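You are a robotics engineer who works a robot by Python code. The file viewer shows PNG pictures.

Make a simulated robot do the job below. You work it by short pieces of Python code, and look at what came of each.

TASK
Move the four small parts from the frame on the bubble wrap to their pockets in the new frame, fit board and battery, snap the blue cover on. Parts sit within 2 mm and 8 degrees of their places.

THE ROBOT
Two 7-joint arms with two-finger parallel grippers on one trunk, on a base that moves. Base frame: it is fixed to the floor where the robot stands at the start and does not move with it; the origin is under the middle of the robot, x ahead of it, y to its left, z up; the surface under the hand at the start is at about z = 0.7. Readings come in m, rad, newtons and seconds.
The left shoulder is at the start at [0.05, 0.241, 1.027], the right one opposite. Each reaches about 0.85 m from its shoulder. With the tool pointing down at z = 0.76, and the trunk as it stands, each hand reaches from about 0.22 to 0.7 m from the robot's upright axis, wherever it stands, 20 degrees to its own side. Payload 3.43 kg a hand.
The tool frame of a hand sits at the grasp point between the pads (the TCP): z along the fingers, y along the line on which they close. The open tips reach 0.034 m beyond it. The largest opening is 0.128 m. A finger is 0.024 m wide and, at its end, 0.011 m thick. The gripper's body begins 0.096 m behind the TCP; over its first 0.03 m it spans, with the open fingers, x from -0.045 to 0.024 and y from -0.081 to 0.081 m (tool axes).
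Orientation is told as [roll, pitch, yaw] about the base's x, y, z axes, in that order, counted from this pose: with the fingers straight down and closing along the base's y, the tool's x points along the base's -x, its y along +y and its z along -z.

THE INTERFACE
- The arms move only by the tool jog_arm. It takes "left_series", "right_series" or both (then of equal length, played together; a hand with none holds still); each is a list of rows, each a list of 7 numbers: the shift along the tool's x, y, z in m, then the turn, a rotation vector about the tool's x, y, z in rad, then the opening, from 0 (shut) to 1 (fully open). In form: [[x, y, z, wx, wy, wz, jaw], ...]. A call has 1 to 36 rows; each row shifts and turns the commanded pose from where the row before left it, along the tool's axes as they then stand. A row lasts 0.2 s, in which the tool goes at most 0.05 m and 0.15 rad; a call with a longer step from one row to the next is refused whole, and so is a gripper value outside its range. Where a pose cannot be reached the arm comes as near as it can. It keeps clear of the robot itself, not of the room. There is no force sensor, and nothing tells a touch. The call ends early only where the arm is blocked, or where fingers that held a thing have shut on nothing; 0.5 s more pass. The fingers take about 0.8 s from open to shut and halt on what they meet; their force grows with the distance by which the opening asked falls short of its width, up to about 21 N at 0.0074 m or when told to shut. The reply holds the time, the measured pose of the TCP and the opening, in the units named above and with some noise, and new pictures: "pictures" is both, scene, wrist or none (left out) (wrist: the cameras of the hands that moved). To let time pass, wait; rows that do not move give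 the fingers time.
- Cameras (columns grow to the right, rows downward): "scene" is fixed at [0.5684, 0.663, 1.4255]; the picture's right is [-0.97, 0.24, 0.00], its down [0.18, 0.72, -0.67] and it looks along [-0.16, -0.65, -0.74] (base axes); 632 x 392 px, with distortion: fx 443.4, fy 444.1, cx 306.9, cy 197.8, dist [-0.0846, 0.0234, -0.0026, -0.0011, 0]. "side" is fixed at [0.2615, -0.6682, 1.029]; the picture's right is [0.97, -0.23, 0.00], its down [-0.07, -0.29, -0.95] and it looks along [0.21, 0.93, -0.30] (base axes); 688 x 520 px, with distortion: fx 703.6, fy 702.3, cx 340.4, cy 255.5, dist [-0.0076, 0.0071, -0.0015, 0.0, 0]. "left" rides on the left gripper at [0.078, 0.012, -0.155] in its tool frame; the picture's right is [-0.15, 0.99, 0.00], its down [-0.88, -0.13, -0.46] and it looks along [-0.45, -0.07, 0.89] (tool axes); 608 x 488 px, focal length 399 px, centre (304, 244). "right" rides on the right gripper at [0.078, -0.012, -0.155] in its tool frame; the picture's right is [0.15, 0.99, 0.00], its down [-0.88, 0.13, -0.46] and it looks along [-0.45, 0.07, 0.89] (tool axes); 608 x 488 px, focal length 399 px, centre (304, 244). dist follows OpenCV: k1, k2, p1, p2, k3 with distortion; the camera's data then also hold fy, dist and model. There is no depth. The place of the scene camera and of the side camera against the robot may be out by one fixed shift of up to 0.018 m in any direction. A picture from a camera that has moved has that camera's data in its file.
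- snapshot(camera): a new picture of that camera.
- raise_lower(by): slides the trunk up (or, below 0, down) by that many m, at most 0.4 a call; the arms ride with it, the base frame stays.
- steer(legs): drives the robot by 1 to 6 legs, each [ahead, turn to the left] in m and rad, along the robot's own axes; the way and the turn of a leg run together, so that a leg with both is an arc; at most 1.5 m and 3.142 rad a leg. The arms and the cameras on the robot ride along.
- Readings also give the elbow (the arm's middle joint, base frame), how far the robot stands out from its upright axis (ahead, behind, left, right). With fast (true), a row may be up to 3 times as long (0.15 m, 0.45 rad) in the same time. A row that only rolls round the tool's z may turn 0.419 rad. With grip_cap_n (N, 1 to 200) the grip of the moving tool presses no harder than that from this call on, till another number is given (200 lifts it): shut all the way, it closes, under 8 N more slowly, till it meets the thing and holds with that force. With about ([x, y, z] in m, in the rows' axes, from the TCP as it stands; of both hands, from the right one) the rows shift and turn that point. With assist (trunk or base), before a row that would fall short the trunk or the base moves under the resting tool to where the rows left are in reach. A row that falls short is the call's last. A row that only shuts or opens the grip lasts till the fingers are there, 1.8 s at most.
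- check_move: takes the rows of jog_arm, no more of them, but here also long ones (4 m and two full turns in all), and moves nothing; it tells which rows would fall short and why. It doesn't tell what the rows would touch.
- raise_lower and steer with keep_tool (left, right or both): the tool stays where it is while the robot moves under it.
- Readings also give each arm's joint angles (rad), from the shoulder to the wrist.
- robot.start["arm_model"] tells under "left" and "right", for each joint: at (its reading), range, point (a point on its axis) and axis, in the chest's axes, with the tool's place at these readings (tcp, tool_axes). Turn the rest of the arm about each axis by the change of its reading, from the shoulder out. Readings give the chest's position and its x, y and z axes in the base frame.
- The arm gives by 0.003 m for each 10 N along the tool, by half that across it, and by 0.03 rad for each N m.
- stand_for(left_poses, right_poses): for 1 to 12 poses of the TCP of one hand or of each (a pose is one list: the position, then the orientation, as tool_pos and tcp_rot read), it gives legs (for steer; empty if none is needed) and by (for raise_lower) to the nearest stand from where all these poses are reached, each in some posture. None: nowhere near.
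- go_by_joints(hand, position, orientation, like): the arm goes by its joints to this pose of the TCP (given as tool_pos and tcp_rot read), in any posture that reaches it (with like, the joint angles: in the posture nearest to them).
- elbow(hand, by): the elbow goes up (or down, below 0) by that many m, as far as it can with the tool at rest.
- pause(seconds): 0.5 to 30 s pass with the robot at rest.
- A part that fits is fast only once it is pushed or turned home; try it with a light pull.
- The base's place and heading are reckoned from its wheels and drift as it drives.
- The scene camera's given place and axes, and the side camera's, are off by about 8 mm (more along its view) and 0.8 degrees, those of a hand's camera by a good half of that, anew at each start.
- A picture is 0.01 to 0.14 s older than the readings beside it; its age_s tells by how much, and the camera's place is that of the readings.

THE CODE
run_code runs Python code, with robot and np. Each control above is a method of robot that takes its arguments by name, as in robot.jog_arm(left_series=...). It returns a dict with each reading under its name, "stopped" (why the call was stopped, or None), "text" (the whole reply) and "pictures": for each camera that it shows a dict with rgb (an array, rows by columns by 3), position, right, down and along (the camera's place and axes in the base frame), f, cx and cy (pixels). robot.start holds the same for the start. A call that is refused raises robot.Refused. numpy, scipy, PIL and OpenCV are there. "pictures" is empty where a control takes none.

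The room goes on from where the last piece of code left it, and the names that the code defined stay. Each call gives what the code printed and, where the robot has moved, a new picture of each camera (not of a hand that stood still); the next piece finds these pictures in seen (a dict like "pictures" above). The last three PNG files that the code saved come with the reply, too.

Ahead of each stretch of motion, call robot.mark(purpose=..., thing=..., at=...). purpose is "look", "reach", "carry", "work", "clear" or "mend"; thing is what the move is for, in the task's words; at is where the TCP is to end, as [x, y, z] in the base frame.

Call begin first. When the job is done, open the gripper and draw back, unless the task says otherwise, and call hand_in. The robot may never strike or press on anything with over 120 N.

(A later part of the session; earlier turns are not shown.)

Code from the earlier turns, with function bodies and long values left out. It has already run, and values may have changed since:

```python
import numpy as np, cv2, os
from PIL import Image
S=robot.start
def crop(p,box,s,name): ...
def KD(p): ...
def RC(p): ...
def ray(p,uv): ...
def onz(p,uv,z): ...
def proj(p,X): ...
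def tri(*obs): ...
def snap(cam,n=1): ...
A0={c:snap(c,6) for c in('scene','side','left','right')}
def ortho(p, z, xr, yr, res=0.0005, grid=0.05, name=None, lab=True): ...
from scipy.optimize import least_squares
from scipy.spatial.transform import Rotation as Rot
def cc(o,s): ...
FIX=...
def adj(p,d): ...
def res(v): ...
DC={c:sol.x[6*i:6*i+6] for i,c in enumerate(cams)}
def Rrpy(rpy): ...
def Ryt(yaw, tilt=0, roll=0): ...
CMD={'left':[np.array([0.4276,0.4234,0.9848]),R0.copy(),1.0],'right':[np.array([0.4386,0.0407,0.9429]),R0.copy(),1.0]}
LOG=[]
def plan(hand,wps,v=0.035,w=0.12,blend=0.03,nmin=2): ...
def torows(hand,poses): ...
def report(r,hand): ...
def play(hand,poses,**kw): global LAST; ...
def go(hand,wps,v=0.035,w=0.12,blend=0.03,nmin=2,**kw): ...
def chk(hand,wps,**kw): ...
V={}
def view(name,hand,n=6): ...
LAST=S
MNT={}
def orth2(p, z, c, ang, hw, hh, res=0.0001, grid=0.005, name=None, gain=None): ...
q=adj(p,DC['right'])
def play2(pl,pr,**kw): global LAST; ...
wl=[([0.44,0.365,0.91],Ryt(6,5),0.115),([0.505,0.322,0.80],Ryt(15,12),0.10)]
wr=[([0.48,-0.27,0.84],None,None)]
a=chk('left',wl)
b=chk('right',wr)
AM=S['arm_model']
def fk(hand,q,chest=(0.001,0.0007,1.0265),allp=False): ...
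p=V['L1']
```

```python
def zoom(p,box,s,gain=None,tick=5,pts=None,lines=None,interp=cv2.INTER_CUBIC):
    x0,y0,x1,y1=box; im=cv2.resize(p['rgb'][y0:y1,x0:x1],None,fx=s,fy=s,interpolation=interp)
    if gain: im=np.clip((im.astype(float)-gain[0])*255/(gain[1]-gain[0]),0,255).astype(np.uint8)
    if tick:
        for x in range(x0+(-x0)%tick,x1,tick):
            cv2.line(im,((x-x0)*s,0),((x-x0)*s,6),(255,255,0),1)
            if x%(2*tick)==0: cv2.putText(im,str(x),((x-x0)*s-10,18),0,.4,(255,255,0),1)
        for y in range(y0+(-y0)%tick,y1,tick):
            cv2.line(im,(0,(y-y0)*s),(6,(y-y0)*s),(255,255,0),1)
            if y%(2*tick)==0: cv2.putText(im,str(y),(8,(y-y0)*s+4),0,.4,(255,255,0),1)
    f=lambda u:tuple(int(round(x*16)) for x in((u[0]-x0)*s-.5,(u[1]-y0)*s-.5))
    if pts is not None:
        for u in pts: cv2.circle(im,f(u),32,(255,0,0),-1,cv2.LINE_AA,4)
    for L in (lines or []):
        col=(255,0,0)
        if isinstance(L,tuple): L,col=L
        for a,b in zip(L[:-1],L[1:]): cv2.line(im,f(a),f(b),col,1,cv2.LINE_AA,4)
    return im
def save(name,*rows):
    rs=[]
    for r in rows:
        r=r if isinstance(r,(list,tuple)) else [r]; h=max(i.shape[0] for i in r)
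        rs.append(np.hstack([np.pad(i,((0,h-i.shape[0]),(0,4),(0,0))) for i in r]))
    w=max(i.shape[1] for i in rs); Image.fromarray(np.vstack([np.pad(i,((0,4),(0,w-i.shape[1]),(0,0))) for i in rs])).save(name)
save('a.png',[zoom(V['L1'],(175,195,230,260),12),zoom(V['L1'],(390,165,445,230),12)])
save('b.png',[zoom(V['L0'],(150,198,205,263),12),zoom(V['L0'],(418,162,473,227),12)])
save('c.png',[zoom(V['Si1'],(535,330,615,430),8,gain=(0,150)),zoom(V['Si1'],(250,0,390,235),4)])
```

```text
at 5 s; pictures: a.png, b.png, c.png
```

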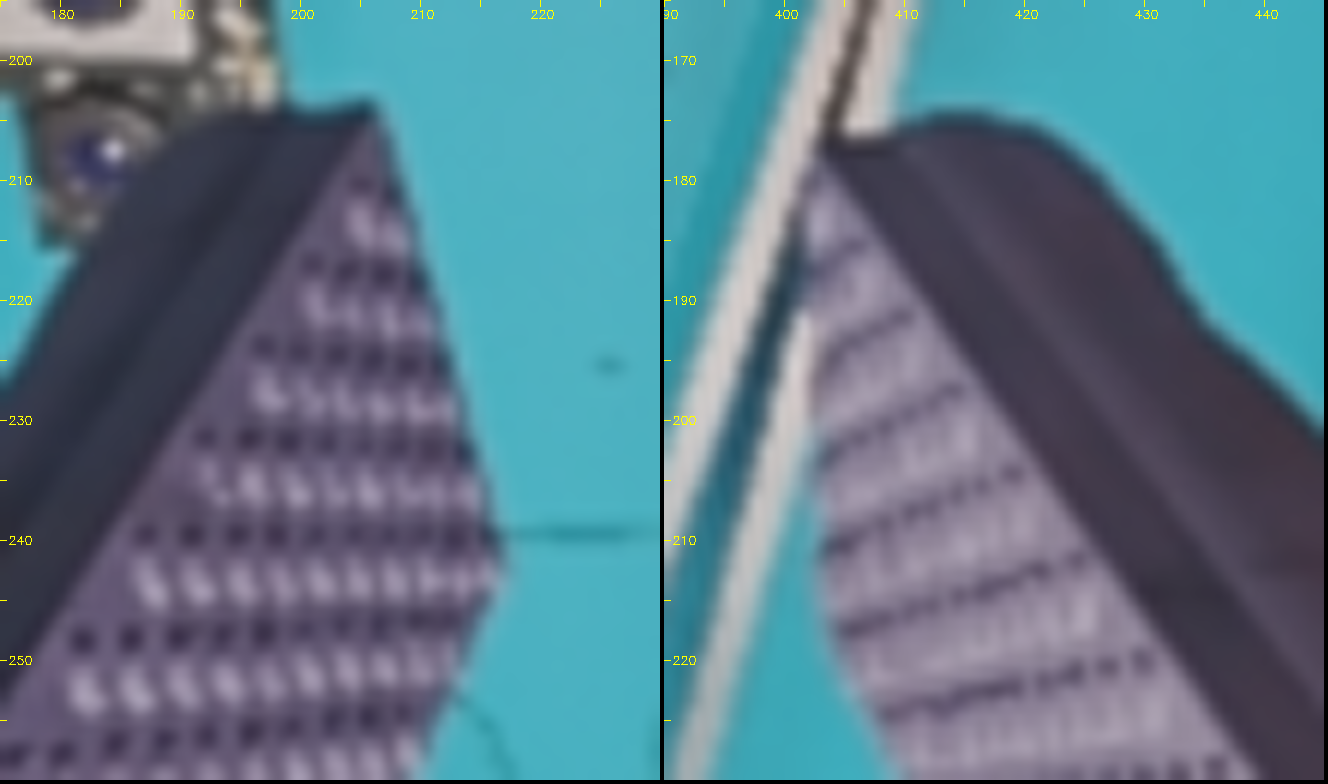

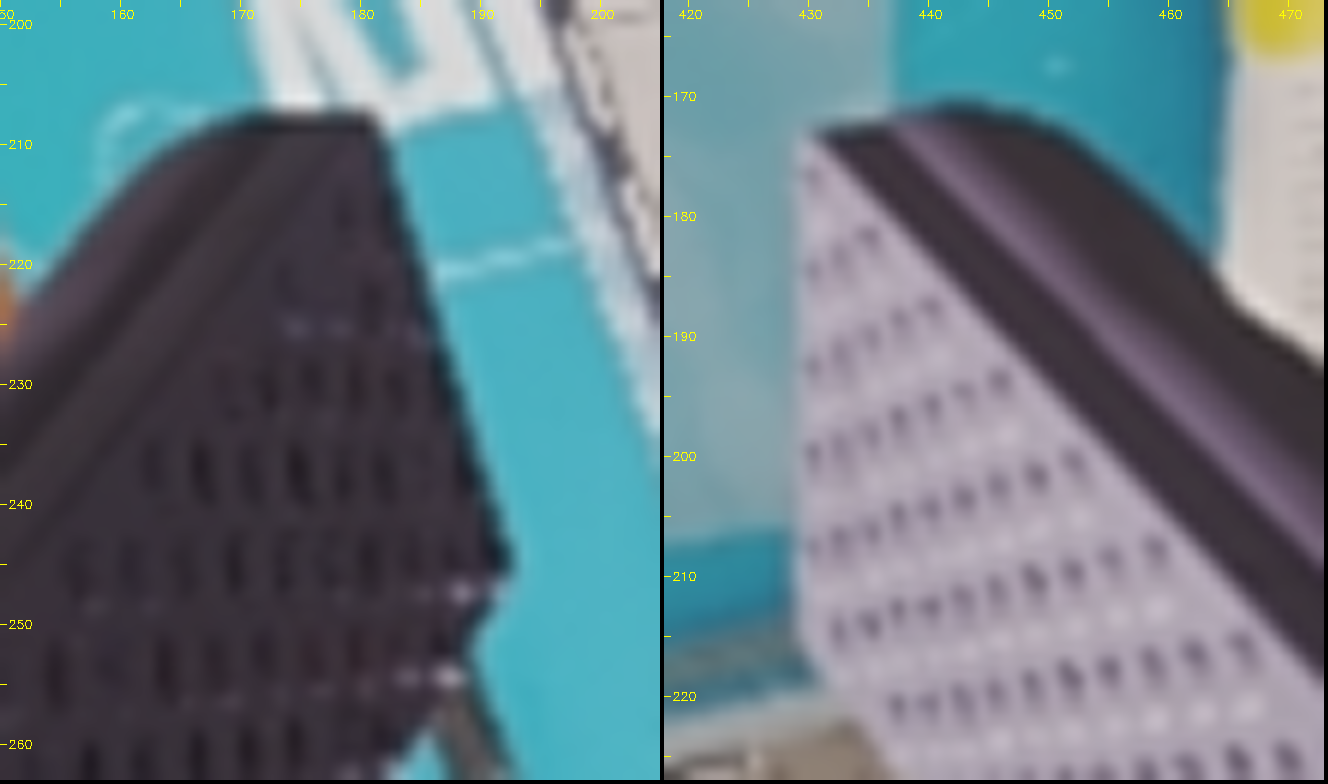

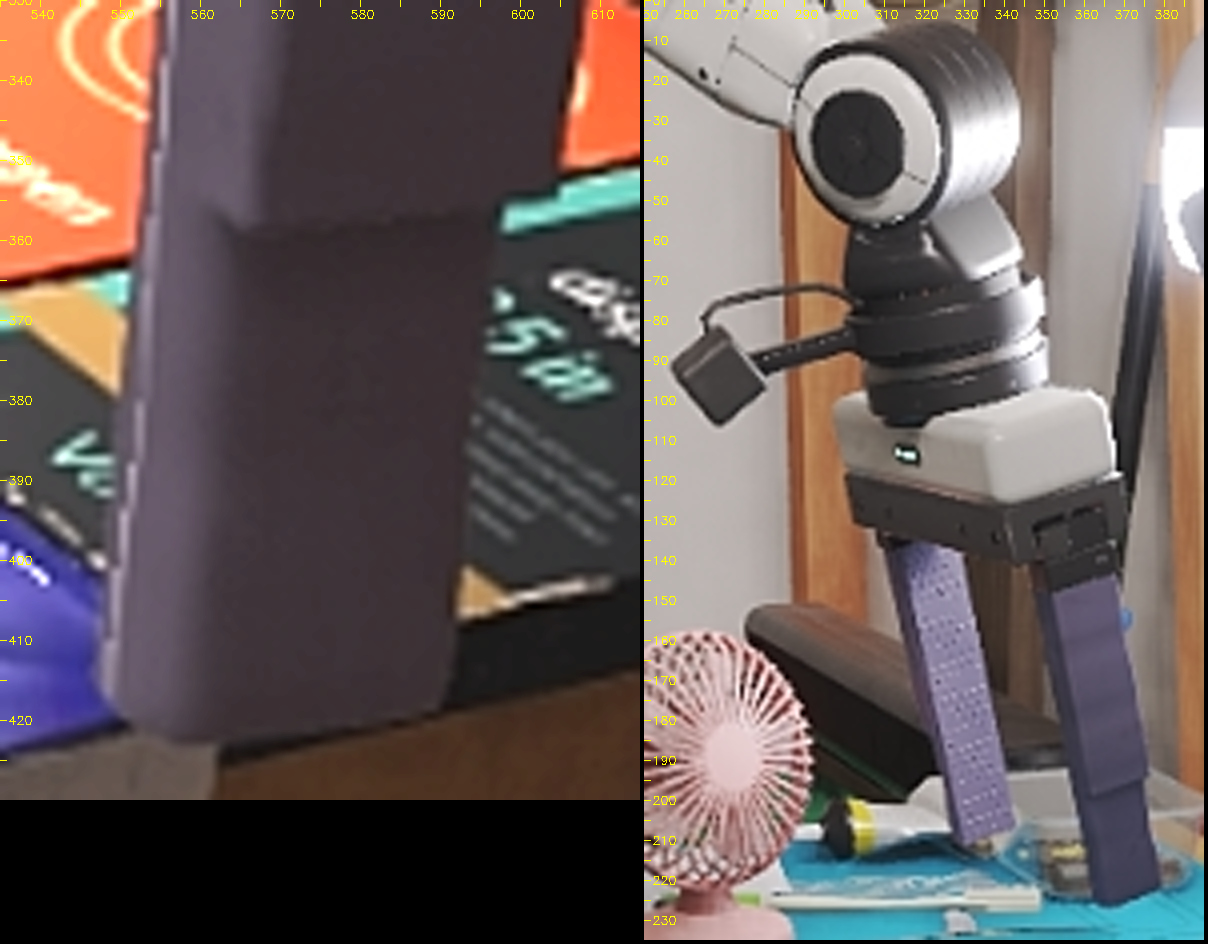

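```python
from scipy.ndimage import map_coordinates, gaussian_filter
from scipy.sparse import lil_matrix
def orthn(M):
    U,_,Vt=np.linalg.svd(M); return U@Vt
# nominal mounts (camera in tool), symmetric
def nomM(s):
    al=np.array([-0.4507,-s*0.0673,0.8902]); rt=np.array([-s*0.1470,0.9891,0]); dn=np.cross(al,rt)
    return np.array([0.0765,s*0.0116,-0.1552]),orthn(np.array([rt,dn,al]).T)
NM={'left':nomM(1),'right':nomM(-1)}
DM={'left':np.zeros(6),'right':np.zeros(6)}; DV={}
def tool_of(n,dv=None):
    p=V[n]; t,M=NM[p['hand']]; R=orthn(RC(p).T)@M.T; P=p['position']-R@t
    d=DV.get(n,np.zeros(6)) if dv is None else dv
    return P+d[:3],Rot.from_rotvec(d[3:]).as_matrix()@R
def cam_at(hand,P,R,dm=None):
    t,M=NM[hand]; d=DM[hand] if dm is None else dm
    return P+R@(t+d[:3]),R@Rot.from_rotvec(d[3:]).as_matrix()@M
def CV(n):
    p=V[n]
    if p['hand'] not in NM: return adj(p,DC[p['hand']])
    c,Q=cam_at(p['hand'],*tool_of(n)); q=dict(p); q['position']=c; q['right'],q['down'],q['along']=Q.T; return q
def pj(c,Q,X):
    C=(np.atleast_2d(X)-c)@Q; return np.stack([399*C[:,0]/C[:,2]+304,399*C[:,1]/C[:,2]+244],1)
def pjv(q,X): return pj(q['position'],RC(q).T,X) if 'dist' not in q else proj(q,X)
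def pjt(hand,X,dm=None): return pj(*cam_at(hand,np.zeros(3),np.eye(3),dm),X)
def gmask(n):
    p=V[n]; m=np.ones((488,608),np.uint8); g=p['gap']/2
    for s in(1,-1):
        X=[[x,s*y,z] for x in(-.014,.014) for y,z in((g,.035),(g+.013,.035),(g+.018,0.0),(g,-.096),(g+.024,-.096))]
        cv2.fillConvexPoly(m,cv2.convexHull(pjt(p['hand'],X).astype(np.int32)),0)
    X=[[x,y,-0.094] for x in(.026,-.01) for y in(-.09,.09)]
    cv2.fillConvexPoly(m,cv2.convexHull(pjt(p['hand'],X).astype(np.int32)),0); m[380:]=0
    for poly in p.get('hide',[]): cv2.fillConvexPoly(m,cv2.convexHull(np.array(poly).astype(np.int32)),0)
    return cv2.erode(m,np.ones((7,7),np.uint8))
def patch(q,X,h,res,mask=None):
    g=np.arange(-h,h+1)*res; Y,Xx=np.meshgrid(g,g); W=X+np.stack([Xx,Y,0*Y],-1).reshape(-1,3)
    uv=pjv(q,W).reshape(2*h+1,2*h+1,2).astype(np.float32)-.5
    im=cv2.remap(q['rgb'].astype(np.float32),uv[...,0],uv[...,1],cv2.INTER_CUBIC,borderMode=cv2.BORDER_REPLICATE)
    ok=None if mask is None else cv2.remap(mask,uv[...,0],uv[...,1],cv2.INTER_NEAREST,borderValue=0)
    return im,ok
def feat(im): 
    g=im[...,0]*.5+im[...,1]*.25+im[...,2]*.25; return cv2.GaussianBlur(g,(0,0),1.3)
def match(qa,qb,X,mb,sr,h=14,res=0.0003):
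    uv=pjv(qb,X)[0]
    if not(4<uv[0]<qb['rgb'].shape[1]-4 and 4<uv[1]<qb['rgb'].shape[0]-4) or (X-qb['position'])@qb['along']<0.05 or (mb is not None and not mb[int(uv[1]),int(uv[0])]): return None
    a,_=patch(qa,X,h+4,res); b,ok=patch(qb,X,h+sr+4,res,mb)
    a=feat(a)[4:-4,4:-4]; b=feat(b)[4:-4,4:-4]
    c=cv2.matchTemplate(b,a,cv2.TM_CCOEFF_NORMED); i,j=np.unravel_index(c.argmax(),c.shape)
    if i in(0,2*sr) or j in(0,2*sr): return None
    if ok is not None and not ok[4+i:4+i+2*h+1,4+j:4+j+2*h+1].all(): return None
    g=np.array([c[i+1,j]-c[i-1,j],c[i,j+1]-c[i,j-1]])/2
    H=np.array([[c[i+1,j]+c[i-1,j]-2*c[i,j],(c[i+1,j+1]+c[i-1,j-1]-c[i+1,j-1]-c[i-1,j+1])/4],[0,c[i,j+1]+c[i,j-1]-2*c[i,j]]]);H[1,0]=H[0,1]
    e=np.linalg.eigvalsh(-H)
    if e[0]<0.002 or e[0]/e[1]<0.1: return None
    d=-np.linalg.solve(H,g)
    if abs(d).max()>1.2: return None
    return pjv(qb,X+np.r_[(np.array([i,j])-sr+d)*res,0])[0],float(c[i,j])
LM=[]
def seed(n,z=0.703,N=250,region=None,md=7):
    q=CV(n); m=cv2.erode(gmask(n),np.ones((15,15),np.uint8),borderValue=0); g=feat(q['rgb'].astype(np.float32)); k=0
    for uv in cv2.goodFeaturesToTrack(g,N,0.003,md,mask=m,blockSize=5)[:,0]+.5:
        X=onz(q,uv,z); u=(X[0]-0.459)*0.9938+(X[1]-0.073)*0.1115
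        if not(-0.052<u<0.215 and -0.115<X[1]<0.43): continue
        if region and not region(X): continue
        if any(np.linalg.norm(X[:2]-l['X'][:2])<0.003 for l in LM): continue
        a,_=patch(q,X,14,0.0003); tq=((a[...,1]>a[...,0]+8)&(a[...,2]>a[...,0]+8)&(a[...,1]>130)).mean()
        LM.append(dict(X=X,ref=n,obs={n:uv.astype(float)},mat=tq>0.97)); k+=1
    return k
def track(ns,sr,thr=0.85,sel=None):
    Q={n:CV(n) for n in V}
    for n in ns:
        mb=gmask(n); k=0
        for l in LM:
            if l['ref']==n or l.get('dead') or (sel and not sel(l)): continue
            X=onz(Q[l['ref']],l['obs'][l['ref']],l['X'][2]); r=match(Q[l['ref']],Q[n],X,mb,sr); l['obs'].pop(n,None)
            if r and r[1]>thr: l['obs'][n]=r[0]; k+=1
        print(n,'matched',k,end='; ')
    print()
print(seed('R1'),seed('L1'),seed('R0'))
track(['L0','L1','R0','R1','R2'],22)
def showlm(n,s=2):
    im=zoom(V[n],(0,0,608,400),s,tick=0,pts=[l['obs'][n] for l in LM if n in l['obs'] and len(l['obs'])>1]); m=cv2.resize(gmask(n)[:400],None,fx=s,fy=s); im[m==0]//=2; return im
save('a.png',showlm('L1')); save('b.png',showlm('R1'))
print(pjt('left',[[x,y,.034] for y in(-.05015,.05015) for x in(.011,-.011)]))
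```

```text
238 201 127
L0 matched 151; L1 matched 8; R0 matched 187; R1 matched 36; R2 matched 36; 
[[202.47709917 203.60062578]
 [213.31524756 241.94723612]
 [401.612601   175.40025271]
 [403.18702066 216.36715798]]
at 5 s; pictures: a.png, b.png
```

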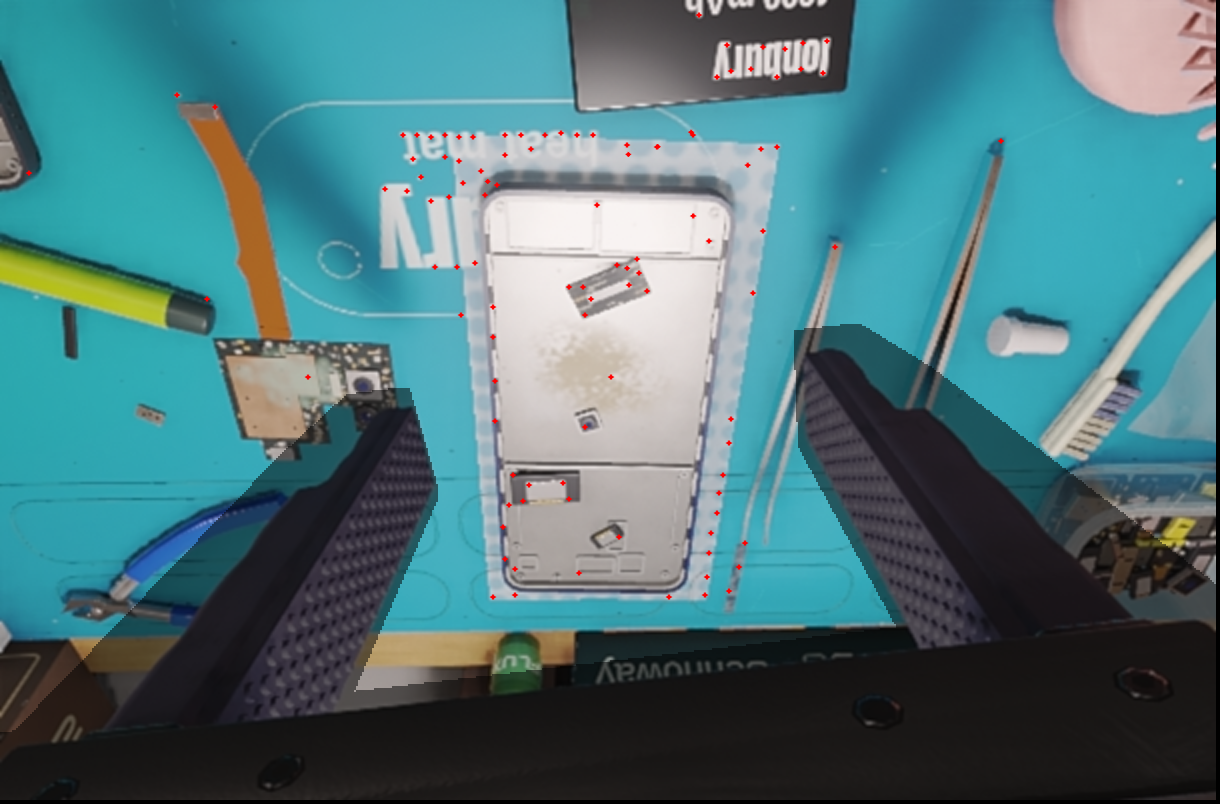

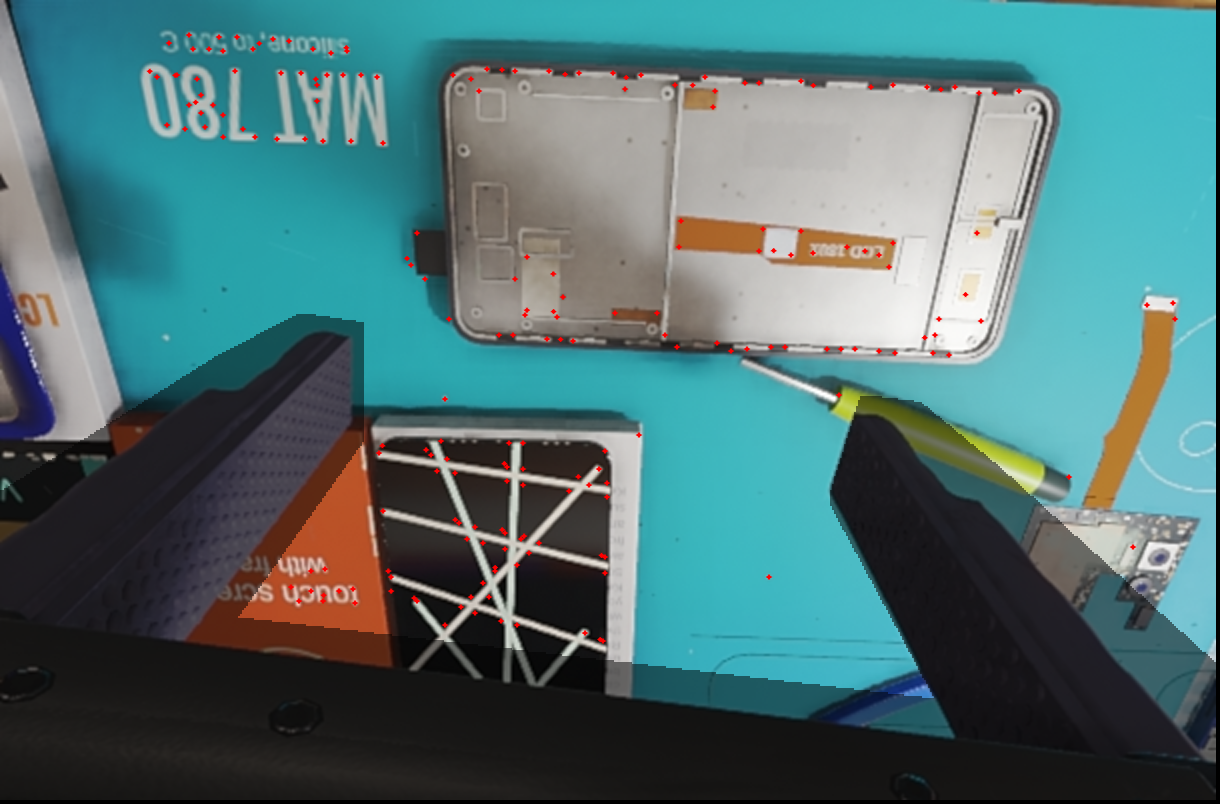

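```python
def edgepts(img,a,b,sr=3,n=None,minc=10):
    """subpixel strongest colour edge near the pixel segment a-b"""
    a=np.array(a,float);b=np.array(b,float); L=np.linalg.norm(b-a); t=(b-a)/L; nn=np.array([-t[1],t[0]]); out=[]
    f=img.astype(np.float32); ss=np.arange(-sr-1,sr+1.01,.1)
    for s in np.linspace(0,L,n or max(3,int(L/4))):
        P=a+t*s+ss[:,None,None]*nn+np.linspace(-2,2,9)[None,:,None]*t
        pr=np.stack([map_coordinates(f[...,k],[P[...,1]-.5,P[...,0]-.5],order=1,mode='nearest').mean(1) for k in range(3)],1)
        g=np.linalg.norm(gaussian_filter(pr,(5,0),order=(1,0)),axis=1)*10; i=10+g[10:-10].argmax()
        if g[i]>minc and 10<i<len(ss)-11: out.append(a+t*s+ss[i]*nn)
    return np.array(out).reshape(-1,2)
FG={'left':np.array([0.011,0.034,0.]),'right':np.array([0.011,0.034,0.])}  # pad half width, pad end z, gap offset
def padline(kind,s,gap,fg,part=False):
    w,zt,e=fg; y=s*(gap/2+e)
    if kind=='b': return np.array([[w*.75,y,zt],[-w*.75,y,zt]])
    x=w if kind=='n' else -w
    return np.array([[x,y,zt-0.008],[x,y,-0.045 if kind=='f' else -0.07]])
FE={}
def fedges(n,sr=2.0):
    p=V[n]; h=p['hand']; FE[n]=[]
    for s in(1,-1):
        for k in 'bnf':
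            a,b=pjt(h,padline(k,s,p['gap'],FG[h])); e=edgepts(p['rgb'],a,b,sr,n=7)
            if len(e)>=3: FE[n].append((k,s,e))
def fres(n,dm,fg):
    p=V[n]; r=[]
    for k,s,e in FE[n]:
        a,b=pjt(p['hand'],padline(k,s,p['gap'],fg),dm); t=(b-a)/np.linalg.norm(b-a); r.append((e-a)@np.array([-t[1],t[0]]))
    return np.concatenate(r)
# first guess from hand-read corners
cor=[(0.1003,-1,1,(206.3,203.2)),(0.1003,-1,-1,(217.3,242)),(0.1003,1,1,(402.3,176.5)),(0.1003,1,-1,(402.8,216.5)),(0.128,-1,1,(181.3,207.2)),(0.128,-1,-1,(193,245.5)),(0.128,1,1,(429.5,172.7)),(0.128,1,-1,(429,215))]
f=lambda d:np.r_[np.concatenate([pjt('left',[x*.011,s*g/2,.034],d)[0]-uv for g,s,x,uv in cor])/.5,d[:3]/.003,d[3:]/.006]
DM['left']=least_squares(f,np.zeros(6),x_scale=1e-3).x; print(DM['left'].round(4))
for n in('L0','L1'): fedges(n,3)
for n in('R0','R1','R2'): fedges(n,6)
for h,ns in(('left',['L0','L1']),('right',['R0','R1','R2'])):
  for it in range(2):
    f=lambda d:np.r_[np.concatenate([fres(n,d[:6],d[6:]) for n in ns])/.3,d[:3]/.003,d[3:6]/.006,(d[6:]-[.011,.034,0])/[.001,.0003,.0005]]
    s_=least_squares(f,np.r_[DM[h],FG[h]],x_scale=1e-3,loss='cauchy' if it else 'soft_l1'); DM[h]=s_.x[:6];FG[h]=s_.x[6:]; print(h,s_.x.round(4),np.median(abs(s_.fun)))
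    for n in ns: fedges(n,1.5)
def padlines(n,gap=None):
    p=V[n];h=p['hand'];w,zt,e=FG[h]; g=p['gap'] if gap is None else gap
    return [pjt(h,[[w,s*(g/2+e),-.08],[w,s*(g/2+e),zt],[-w,s*(g/2+e),zt],[-w,s*(g/2+e),-.06]]) for s in(1,-1)]
save('a.png',*[zoom(V[n],(0,150,608,380),2,lines=padlines(n),pts=np.vstack([e for _,_,e in FE[n]])) for n in('L1','R2')])
```

```text
[ 0.0016 -0.0008 -0.0044  0.001   0.0028 -0.0027]
left [ 0.0017  0.0002 -0.0062  0.0049  0.0049 -0.0021  0.0115  0.034   0.0003] 0.5647786843395226
left [ 0.0027  0.     -0.0063  0.0049 -0.0001 -0.0049  0.0118  0.034   0.0005] 0.4291068038916372
right [-0.0012 -0.0015 -0.0028 -0.011   0.0057 -0.0109  0.0108  0.034  -0.0001] 0.7801598224981714
right [-0.0019  0.0003 -0.0037 -0.0055  0.0128 -0.0029  0.0108  0.034  -0.0001] 0.31092598265355353
at 5 s; pictures: a.png
```

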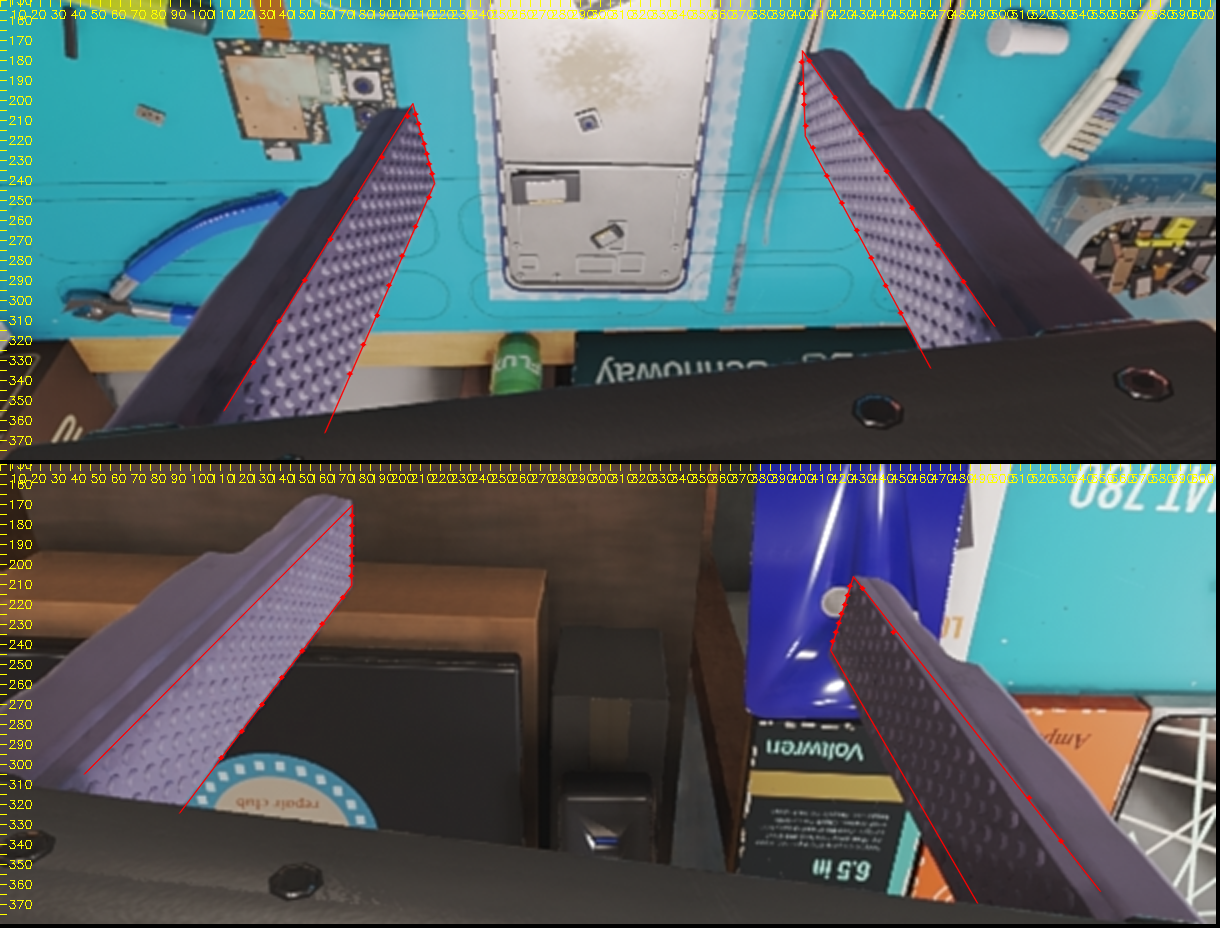

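```python
FGs=np.array([0.0113,0.034,0.,0.005,0.0]) # half width, end z, gap offset, width taper, gap taper
FG={'left':FGs,'right':FGs}
def padpt(x,s,gap,z,fg): 
    w,zt,e,tw,tg=fg; return [x*(w+tw*(zt-z)),s*(gap/2+e+tg*(zt-z)),z]
def padline(kind,s,gap,fg):
    zt=fg[1]
    if kind=='b': return np.array([padpt(.75,s,gap,zt,fg),padpt(-.75,s,gap,zt,fg)])
    x=1 if kind=='n' else -1
    return np.array([padpt(x,s,gap,zt-.008,fg),padpt(x,s,gap,-0.04 if kind=='f' else -0.06,fg)])
def padlines(n,gap=None):
    p=V[n];h=p['hand'];g=p['gap'] if gap is None else gap; zt=FGs[1]
    return [pjt(h,[padpt(1,s,g,-.08,FGs),padpt(1,s,g,zt,FGs),padpt(-1,s,g,zt,FGs),padpt(-1,s,g,-.06,FGs)]) for s in(1,-1)]
def fedges(n,sr=2.0,minc=5):
    p=V[n]; h=p['hand']; FE[n]=[]
    for s in(1,-1):
        for k in 'bnf':
            a,b=pjt(h,padline(k,s,p['gap'],FGs)); e=edgepts(p['rgb'],a,b,sr,n=8,minc=minc)
            if len(e)>=3: FE[n].append((k,s,e))
DM['right']=np.array([0.0005,0,-0.004,-0.003,0.004,0])
ZM=0.701
def ba(verbose=True,sp=0.0004,sr_=0.0012,free=None,nfev=25):
    global ZM
    L=[l for l in LM if len(l['obs'])>1]; ns=[n for n in V if V[n]['hand'] in NM and any(n in l['obs'] for l in L)]; ix={n:i for i,n in enumerate(ns)}
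    li=np.array([i for i,l in enumerate(L) for n in l['obs']]); vi=np.array([ix[n] for l in L for n in l['obs']]); uv=np.array([u for l in L for u in l['obs'].values()])
    dc=np.c_[(uv-[304,244])/399,np.ones(len(uv))]; dc/=np.linalg.norm(dc,axis=1)[:,None]; ismat=np.array([l['mat'] for l in L])
    base=[tool_of(n,np.zeros(6)) for n in ns]; BP=np.array([b[0] for b in base]); BR=np.array([b[1] for b in base]); isl=np.array([V[n]['hand']=='left' for n in ns])
    X0=np.array([l['X'] for l in L]); w=(399/np.linalg.norm(X0[li]-np.array([V[n]['position'] for n in ns])[vi],axis=1))**2
    def core(v):
        dv=v[18:].reshape(-1,6); R=Rot.from_rotvec(dv[:,3:]).as_matrix()@BR; P=BP+dv[:,:3]
        (tl,Ml),(tr,Mr)=cam_at('left',np.zeros(3),np.eye(3),v[:6]),cam_at('right',np.zeros(3),np.eye(3),v[6:12])
        c=P+np.where(isl[:,None],R@tl,R@tr); Q=np.where(isl[:,None,None],R@Ml,R@Mr)
        d=np.einsum('nij,nj->ni',Q[vi],dc); M=(np.eye(3)-d[:,:,None]*d[:,None,:])*w[:,None,None]
        st=np.r_[0,np.flatnonzero(np.diff(li))+1]; A=np.add.reduceat(M,st); b=np.add.reduceat(np.einsum('nij,nj->ni',M,c[vi]),st)
        wz=np.where(ismat,(0.2/0.0002)**2,(0.2/0.02)**2); A[:,2,2]+=wz; b[:,2]+=wz*np.where(ismat,v[17],X0[:,2])
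        X=np.linalg.solve(A,b[...,None])[...,0]; C=np.einsum('ni,nij->nj',X[li]-c[vi],Q[vi])
        return X,399*C[:,:2]/C[:,2:]+[304,244]-uv
    def f(v):
        X,e=core(v); dv=v[18:].reshape(-1,6); rob=lambda r:np.sign(r)*np.sqrt(2*np.log1p(r*r/2))
        fe=np.concatenate([fres(n,v[:6] if V[n]['hand']=='left' else v[6:12],v[12:17]) for n in FE])
        return np.r_[0.6*rob(e.ravel()/.2),0.6*rob((X[ismat,2]-v[17])/.0002),0.6*rob(fe/.25),v[:3]/.004,v[3:6]/.006,v[6:9]/.004,v[9:12]/.006,(v[12:17]-[.0113,.034,0,0,0])/[.001,.0005,.0003,.02,.005],(dv[:,:3]/sp).ravel(),(dv[:,3:]/sr_).ravel()]
    v0=np.r_[DM['left'],DM['right'],FGs,ZM,np.concatenate([DV.get(n,np.zeros(6)) for n in ns])]
    idx=np.arange(len(v0)) if free is None else np.concatenate([18+6*ix[n]+np.arange(6) for n in free])
    def g(x):
        v=v0.copy(); v[idx]=x*1e-3; return f(v)
    s=least_squares(g,v0[idx]*1e3,max_nfev=nfev,diff_step=None,ftol=1e-5); v=v0.copy(); v[idx]=s.x*1e-3
    DM['left'],DM['right']=v[:6],v[6:12]; FGs[:]=v[12:17]; ZM=v[17]
    for n in ns: DV[n]=v[18+6*ix[n]:24+6*ix[n]]
    X,e=core(v); en=np.linalg.norm(e,axis=1)
    for i,l in enumerate(L):
        l['err']=en[li==i].max(); l['errs']=dict(zip(l['obs'],en[li==i]))
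        if 0.69<X[i,2]<0.735: l['X']=X[i]
    if verbose:
        print('median px',np.median(en).round(3),'n',len(en))
        if free is None:
            sd=np.sqrt(np.diag(np.linalg.inv(s.jac.T@s.jac)))
            print('left',(v[:6]*1e3).round(2),'sd',sd[:6].round(2)); print('right',(v[6:12]*1e3).round(2),'sd',sd[6:12].round(2)); print('pad',(v[12:17]*1e3).round(2),sd[12:17].round(2),'mat',round(ZM,5),sd[17].round(2))
        for n in (free or ns[-8:]): print('  ',n,(DV[n]*1e3).round(2),(vi==ix[n]).sum(),np.median(en[vi==ix[n]]).round(2))
for n in('L0','L1'): fedges(n,2)
for n in('R0','R1','R2'): fedges(n,4)
ba()
for it in range(2):
    for n in FE: fedges(n,1.8)
    for l in LM:
        if l.get('err',0)>0.8: l['X'][2]=0.703
    track(['L0','L1','R0','R1','R2'],9,0.8); ba()
save('a.png',*[zoom(V[n],(0,150,608,380),2,tick=0,lines=padlines(n),pts=np.vstack([e for _,_,e in FE[n]])) for n in('L1','R2')])
def showz(n,box,s,emax=0.5):
    im=zoom(V[n],box,s,tick=0)
    for l in LM:
        if n in l['obs'] and len(l['obs'])>1 and l.get('err',9)<emax:
            u=((l['obs'][n]-box[:2])*s).astype(int); cv2.circle(im,tuple(u),2,(255,0,0),-1); cv2.putText(im,'%.1f'%((l['X'][2]-ZM)*1e3),tuple(u+3),0,.42,(255,0,0),1)
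    return im
save('b.png',showz('L1',(100,20,420,310),4)); save('c.png',showz('R1',(195,15,545,200),4))
```

```text
median px 0.074 n 740
left [ 0.86  0.21 -5.46  4.97  6.62 -2.27] sd [0.42 0.22 0.81 0.81 2.08 1.2 ]
right [ 1.73  2.05 -2.65  4.7  -4.78 -7.45] sd [0.41 0.27 0.77 1.02 2.18 1.05]
pad [11.58 34.26  0.06 -1.11 -3.56] [0.09 0.49 0.19 1.69 1.82] mat 0.70071 0.83
   L0 [-0.06  0.21  0.02 -0.12  0.46 -0.08] 151 0.11
   R0 [ 0.09  0.35 -0.81 -0.42  0.01  0.47] 241 0.09
   R1 [-0.61 -0.15  0.12 -0.56  1.22  0.09] 206 0.06
   L1 [ 0.35 -0.09  0.83 -0.27 -0.73  0.03] 106 0.07
   R2 [ 0.24 -0.31 -0.16 -0.54 -0.57 -0.23] 36 0.06
L0 matched 173; L1 matched 21; R0 matched 224; R1 matched 40; R2 matched 39; 
median px 0.077 n 854
left [ 1.15  0.18 -5.38  4.99  5.65 -2.72] sd [0.41 0.2  0.79 0.75 2.04 1.09]
right [ 1.43  2.77 -2.84  7.85 -3.39 -7.03] sd [0.37 0.22 0.75 0.76 1.91 0.93]
pad [11.61 34.25  0.06 -1.12 -1.8 ] [0.08 0.48 0.18 1.24 1.62] mat 0.70026 0.79
   L0 [-0.2   0.15 -0.11 -0.08  0.8  -0.15] 173 0.11
   R0 [ 0.18  0.62 -0.51  0.48 -0.1   0.46] 285 0.09
   R1 [-0.59 -0.26  0.    0.3   0.78  0.05] 224 0.06
   L1 [ 0.33 -0.16  0.77 -0.25 -0.61 -0.16] 133 0.07
   R2 [ 0.28 -0.36 -0.15 -0.66 -0.48 -0.45] 39 0.04
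L0 matched 178; L1 matched 21; R0 matched 226; R1 matched 39; R2 matched 41; 
median px 0.08 n 862
left [ 1.31  0.13 -5.37  5.1   5.06 -3.6 ] sd [0.4  0.2  0.79 0.76 2.02 1.05]
right [ 1.32  3.17 -2.97  9.65 -3.33 -6.97] sd [0.36 0.19 0.75 0.64 1.92 0.89]
pad [11.79 34.25  0.09 -2.13 -1.64] [0.08 0.48 0.18 1.29 1.62] mat 0.70023 0.79
   L0 [-0.31  0.12 -0.19 -0.1   1.05 -0.36] 178 0.12
   R0 [ 0.19  0.76 -0.45  1.1  -0.16  0.74] 286 0.08
   R1 [-0.54 -0.28 -0.03  0.88  0.75  0.28] 223 0.06
   L1 [ 0.36 -0.19  0.66 -0.17 -0.51 -0.4 ] 134 0.07
   R2 [ 0.29 -0.4   0.01 -0.29 -0.63 -0.75] 41 0.04
at 5 s; pictures: a.png, b.png, c.png
```

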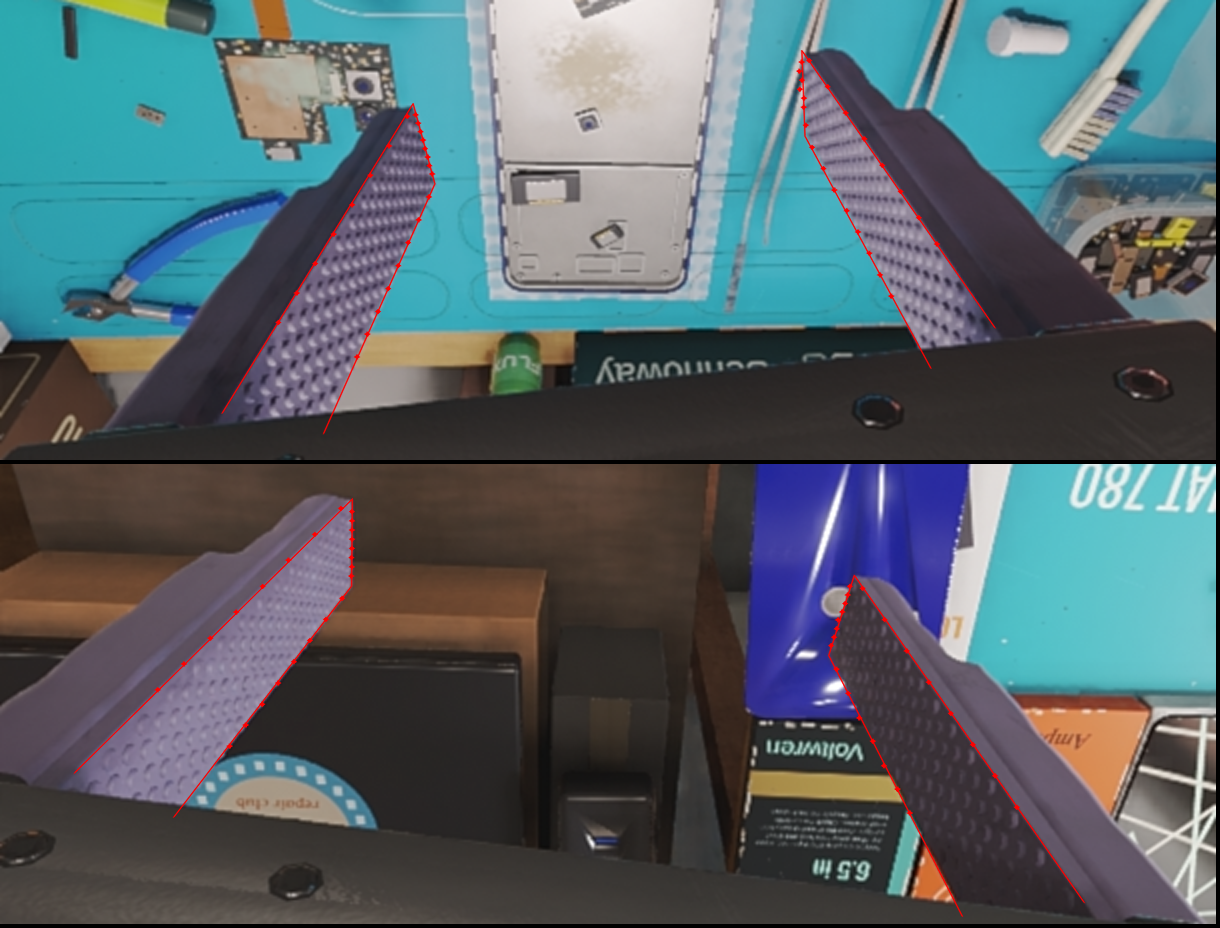

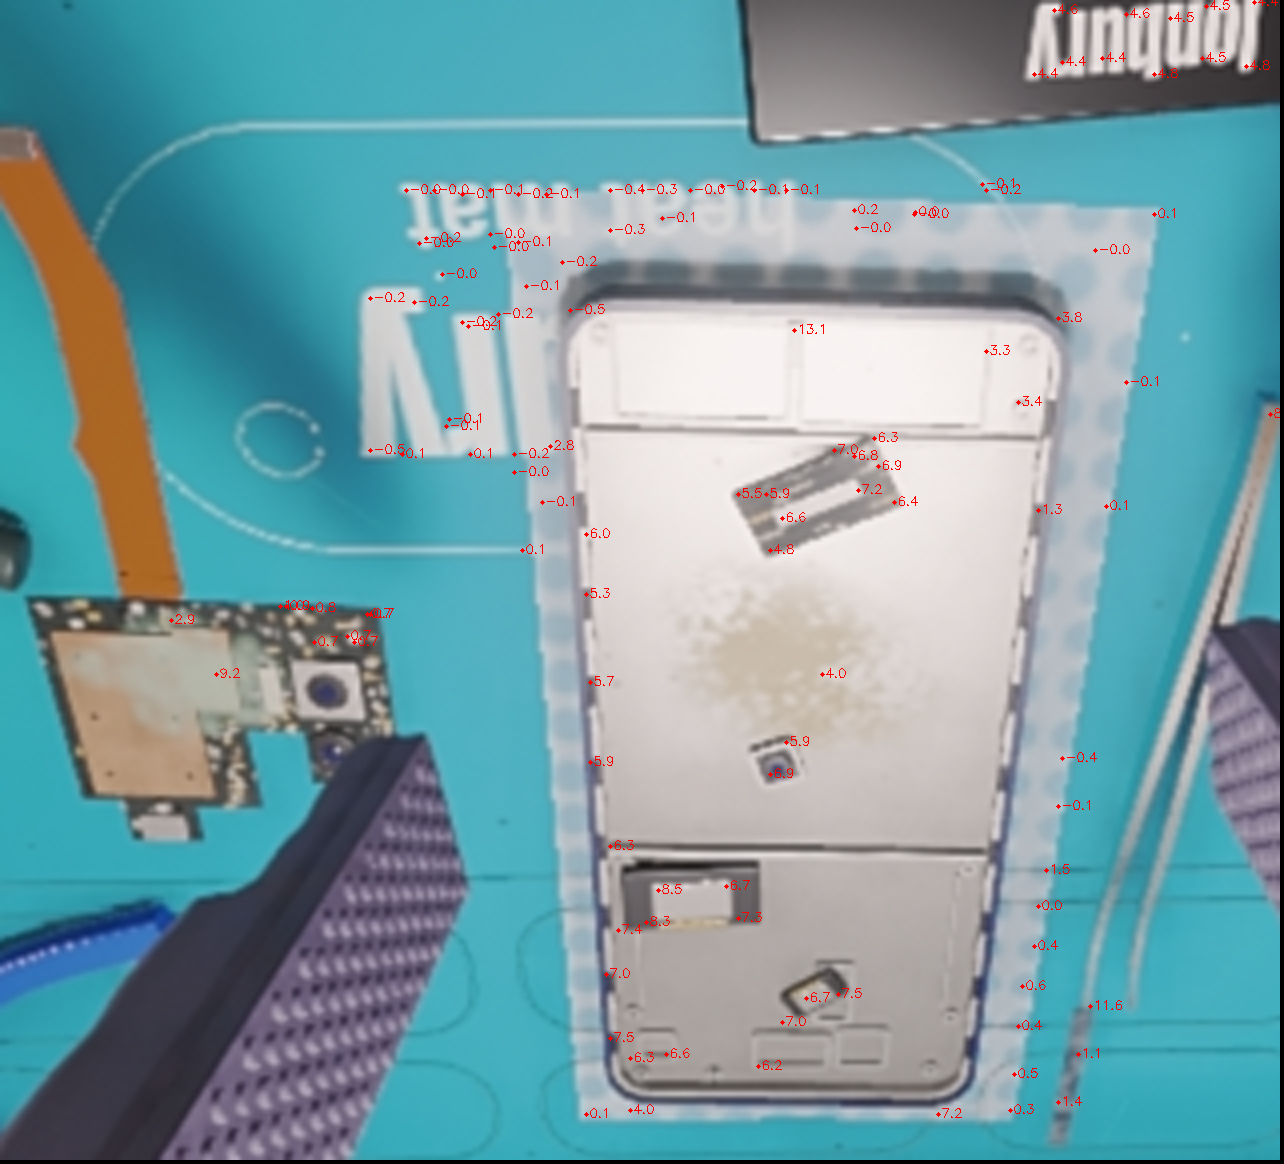

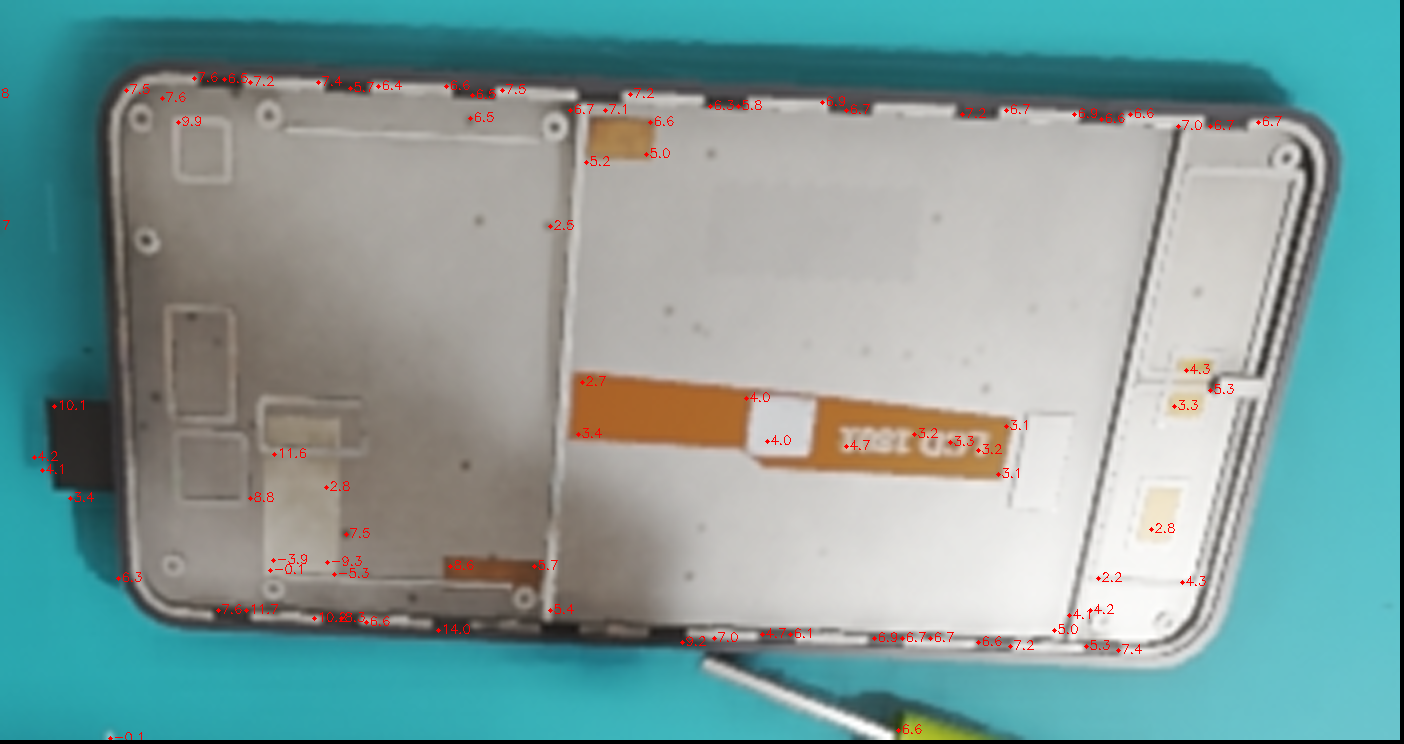

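```python
def refit_fixed(n):
    cam=V[n]['hand']
    for it in range(3):
        q=CV(n); Q={k:CV(k) for k in V}; Xs=[];us=[]
        for l in LM:
            if len(l['obs'])<2 or l.get('err',9)>.4 or l.get('dead'): continue
            r=match(Q[l['ref']],q,l['X'],None,5,h=12,res=0.0008 if cam=='scene' else 0.001)
            if r and r[1]>.8: Xs.append(l['X']);us.append(r[0])
        Xs=np.array(Xs);us=np.array(us); F=[x for x in FIX if x[0]==cam]
        f=lambda d:np.r_[((proj(adj(V[n],d),Xs)-us)/.5).ravel(),np.concatenate([(proj(adj(V[n],d),np.array(x))[0]-u)/1 for _,u,x in F]),d[:3]/.014,d[3:]/.012]
        s=least_squares(f,DC[cam],loss='cauchy',x_scale=1e-3); DC[cam]=s.x
    print(cam,len(Xs),s.x.round(4),np.median(abs(s.fun))*.5)
V['Si0']=dict(A0['side'],hand='side'); V['Sc0']=dict(A0['scene'],hand='scene')
refit_fixed('Si0'); refit_fixed('Sc0')
def around(n,X,half,out=420,lines3=None,pts3=None,gain=None,pads=False,tick=5):
    q=CV(n); X=np.array(X); u=pjv(q,X)[0]; h=int(np.ceil(half*q['f']/((X-q['position'])@q['along']))); s=max(1,out//(2*h))
    H,W=q['rgb'].shape[:2]; x0=int(np.clip(u[0]-h,0,W-2*h)); y0=int(np.clip(u[1]-h,0,H-2*h))
    ls=[((pjv(q,np.array(L[0])),L[1]) if isinstance(L,tuple) else pjv(q,np.array(L))) for L in(lines3 or [])]+([(L,(0,255,0)) for L in padlines(n)] if pads else [])
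    return zoom(q,(x0,y0,x0+2*h,y0+2*h),s,lines=ls,pts=None if pts3 is None else pjv(q,np.array(pts3)),gain=gain,tick=tick)
q=CV('L1'); PU=onz(q,(304.3,144),0.706); PS=onz(q,(272.5,244),0.707); PE=onz(q,(303.7,268),0.706); PC=onz(q,(294.3,211),0.706); print(PU,PS,PE,PC)
for nm,X in(('a.png',PU),('b.png',PS),('c.png',PE)):
    save(nm,[around(n,X,0.02) for n in('L1','L0','R0')],[around(n,X,0.02) for n in('Si0','Si1','Sc0')])
```

```text
side 156 [ 0.0049 -0.0015 -0.007   0.0037  0.0073 -0.0006] 0.14269096344112597
scene 142 [ 0.0095  0.0076 -0.0098  0.0029 -0.0006  0.0116] 0.1405746502025238
[0.50255829 0.32315318 0.706     ] [0.58430169 0.30875127 0.707     ] [0.60712082 0.33504632 0.706     ] [0.55365212 0.32206619 0.706     ]
at 5 s; pictures: a.png, b.png, c.png
```

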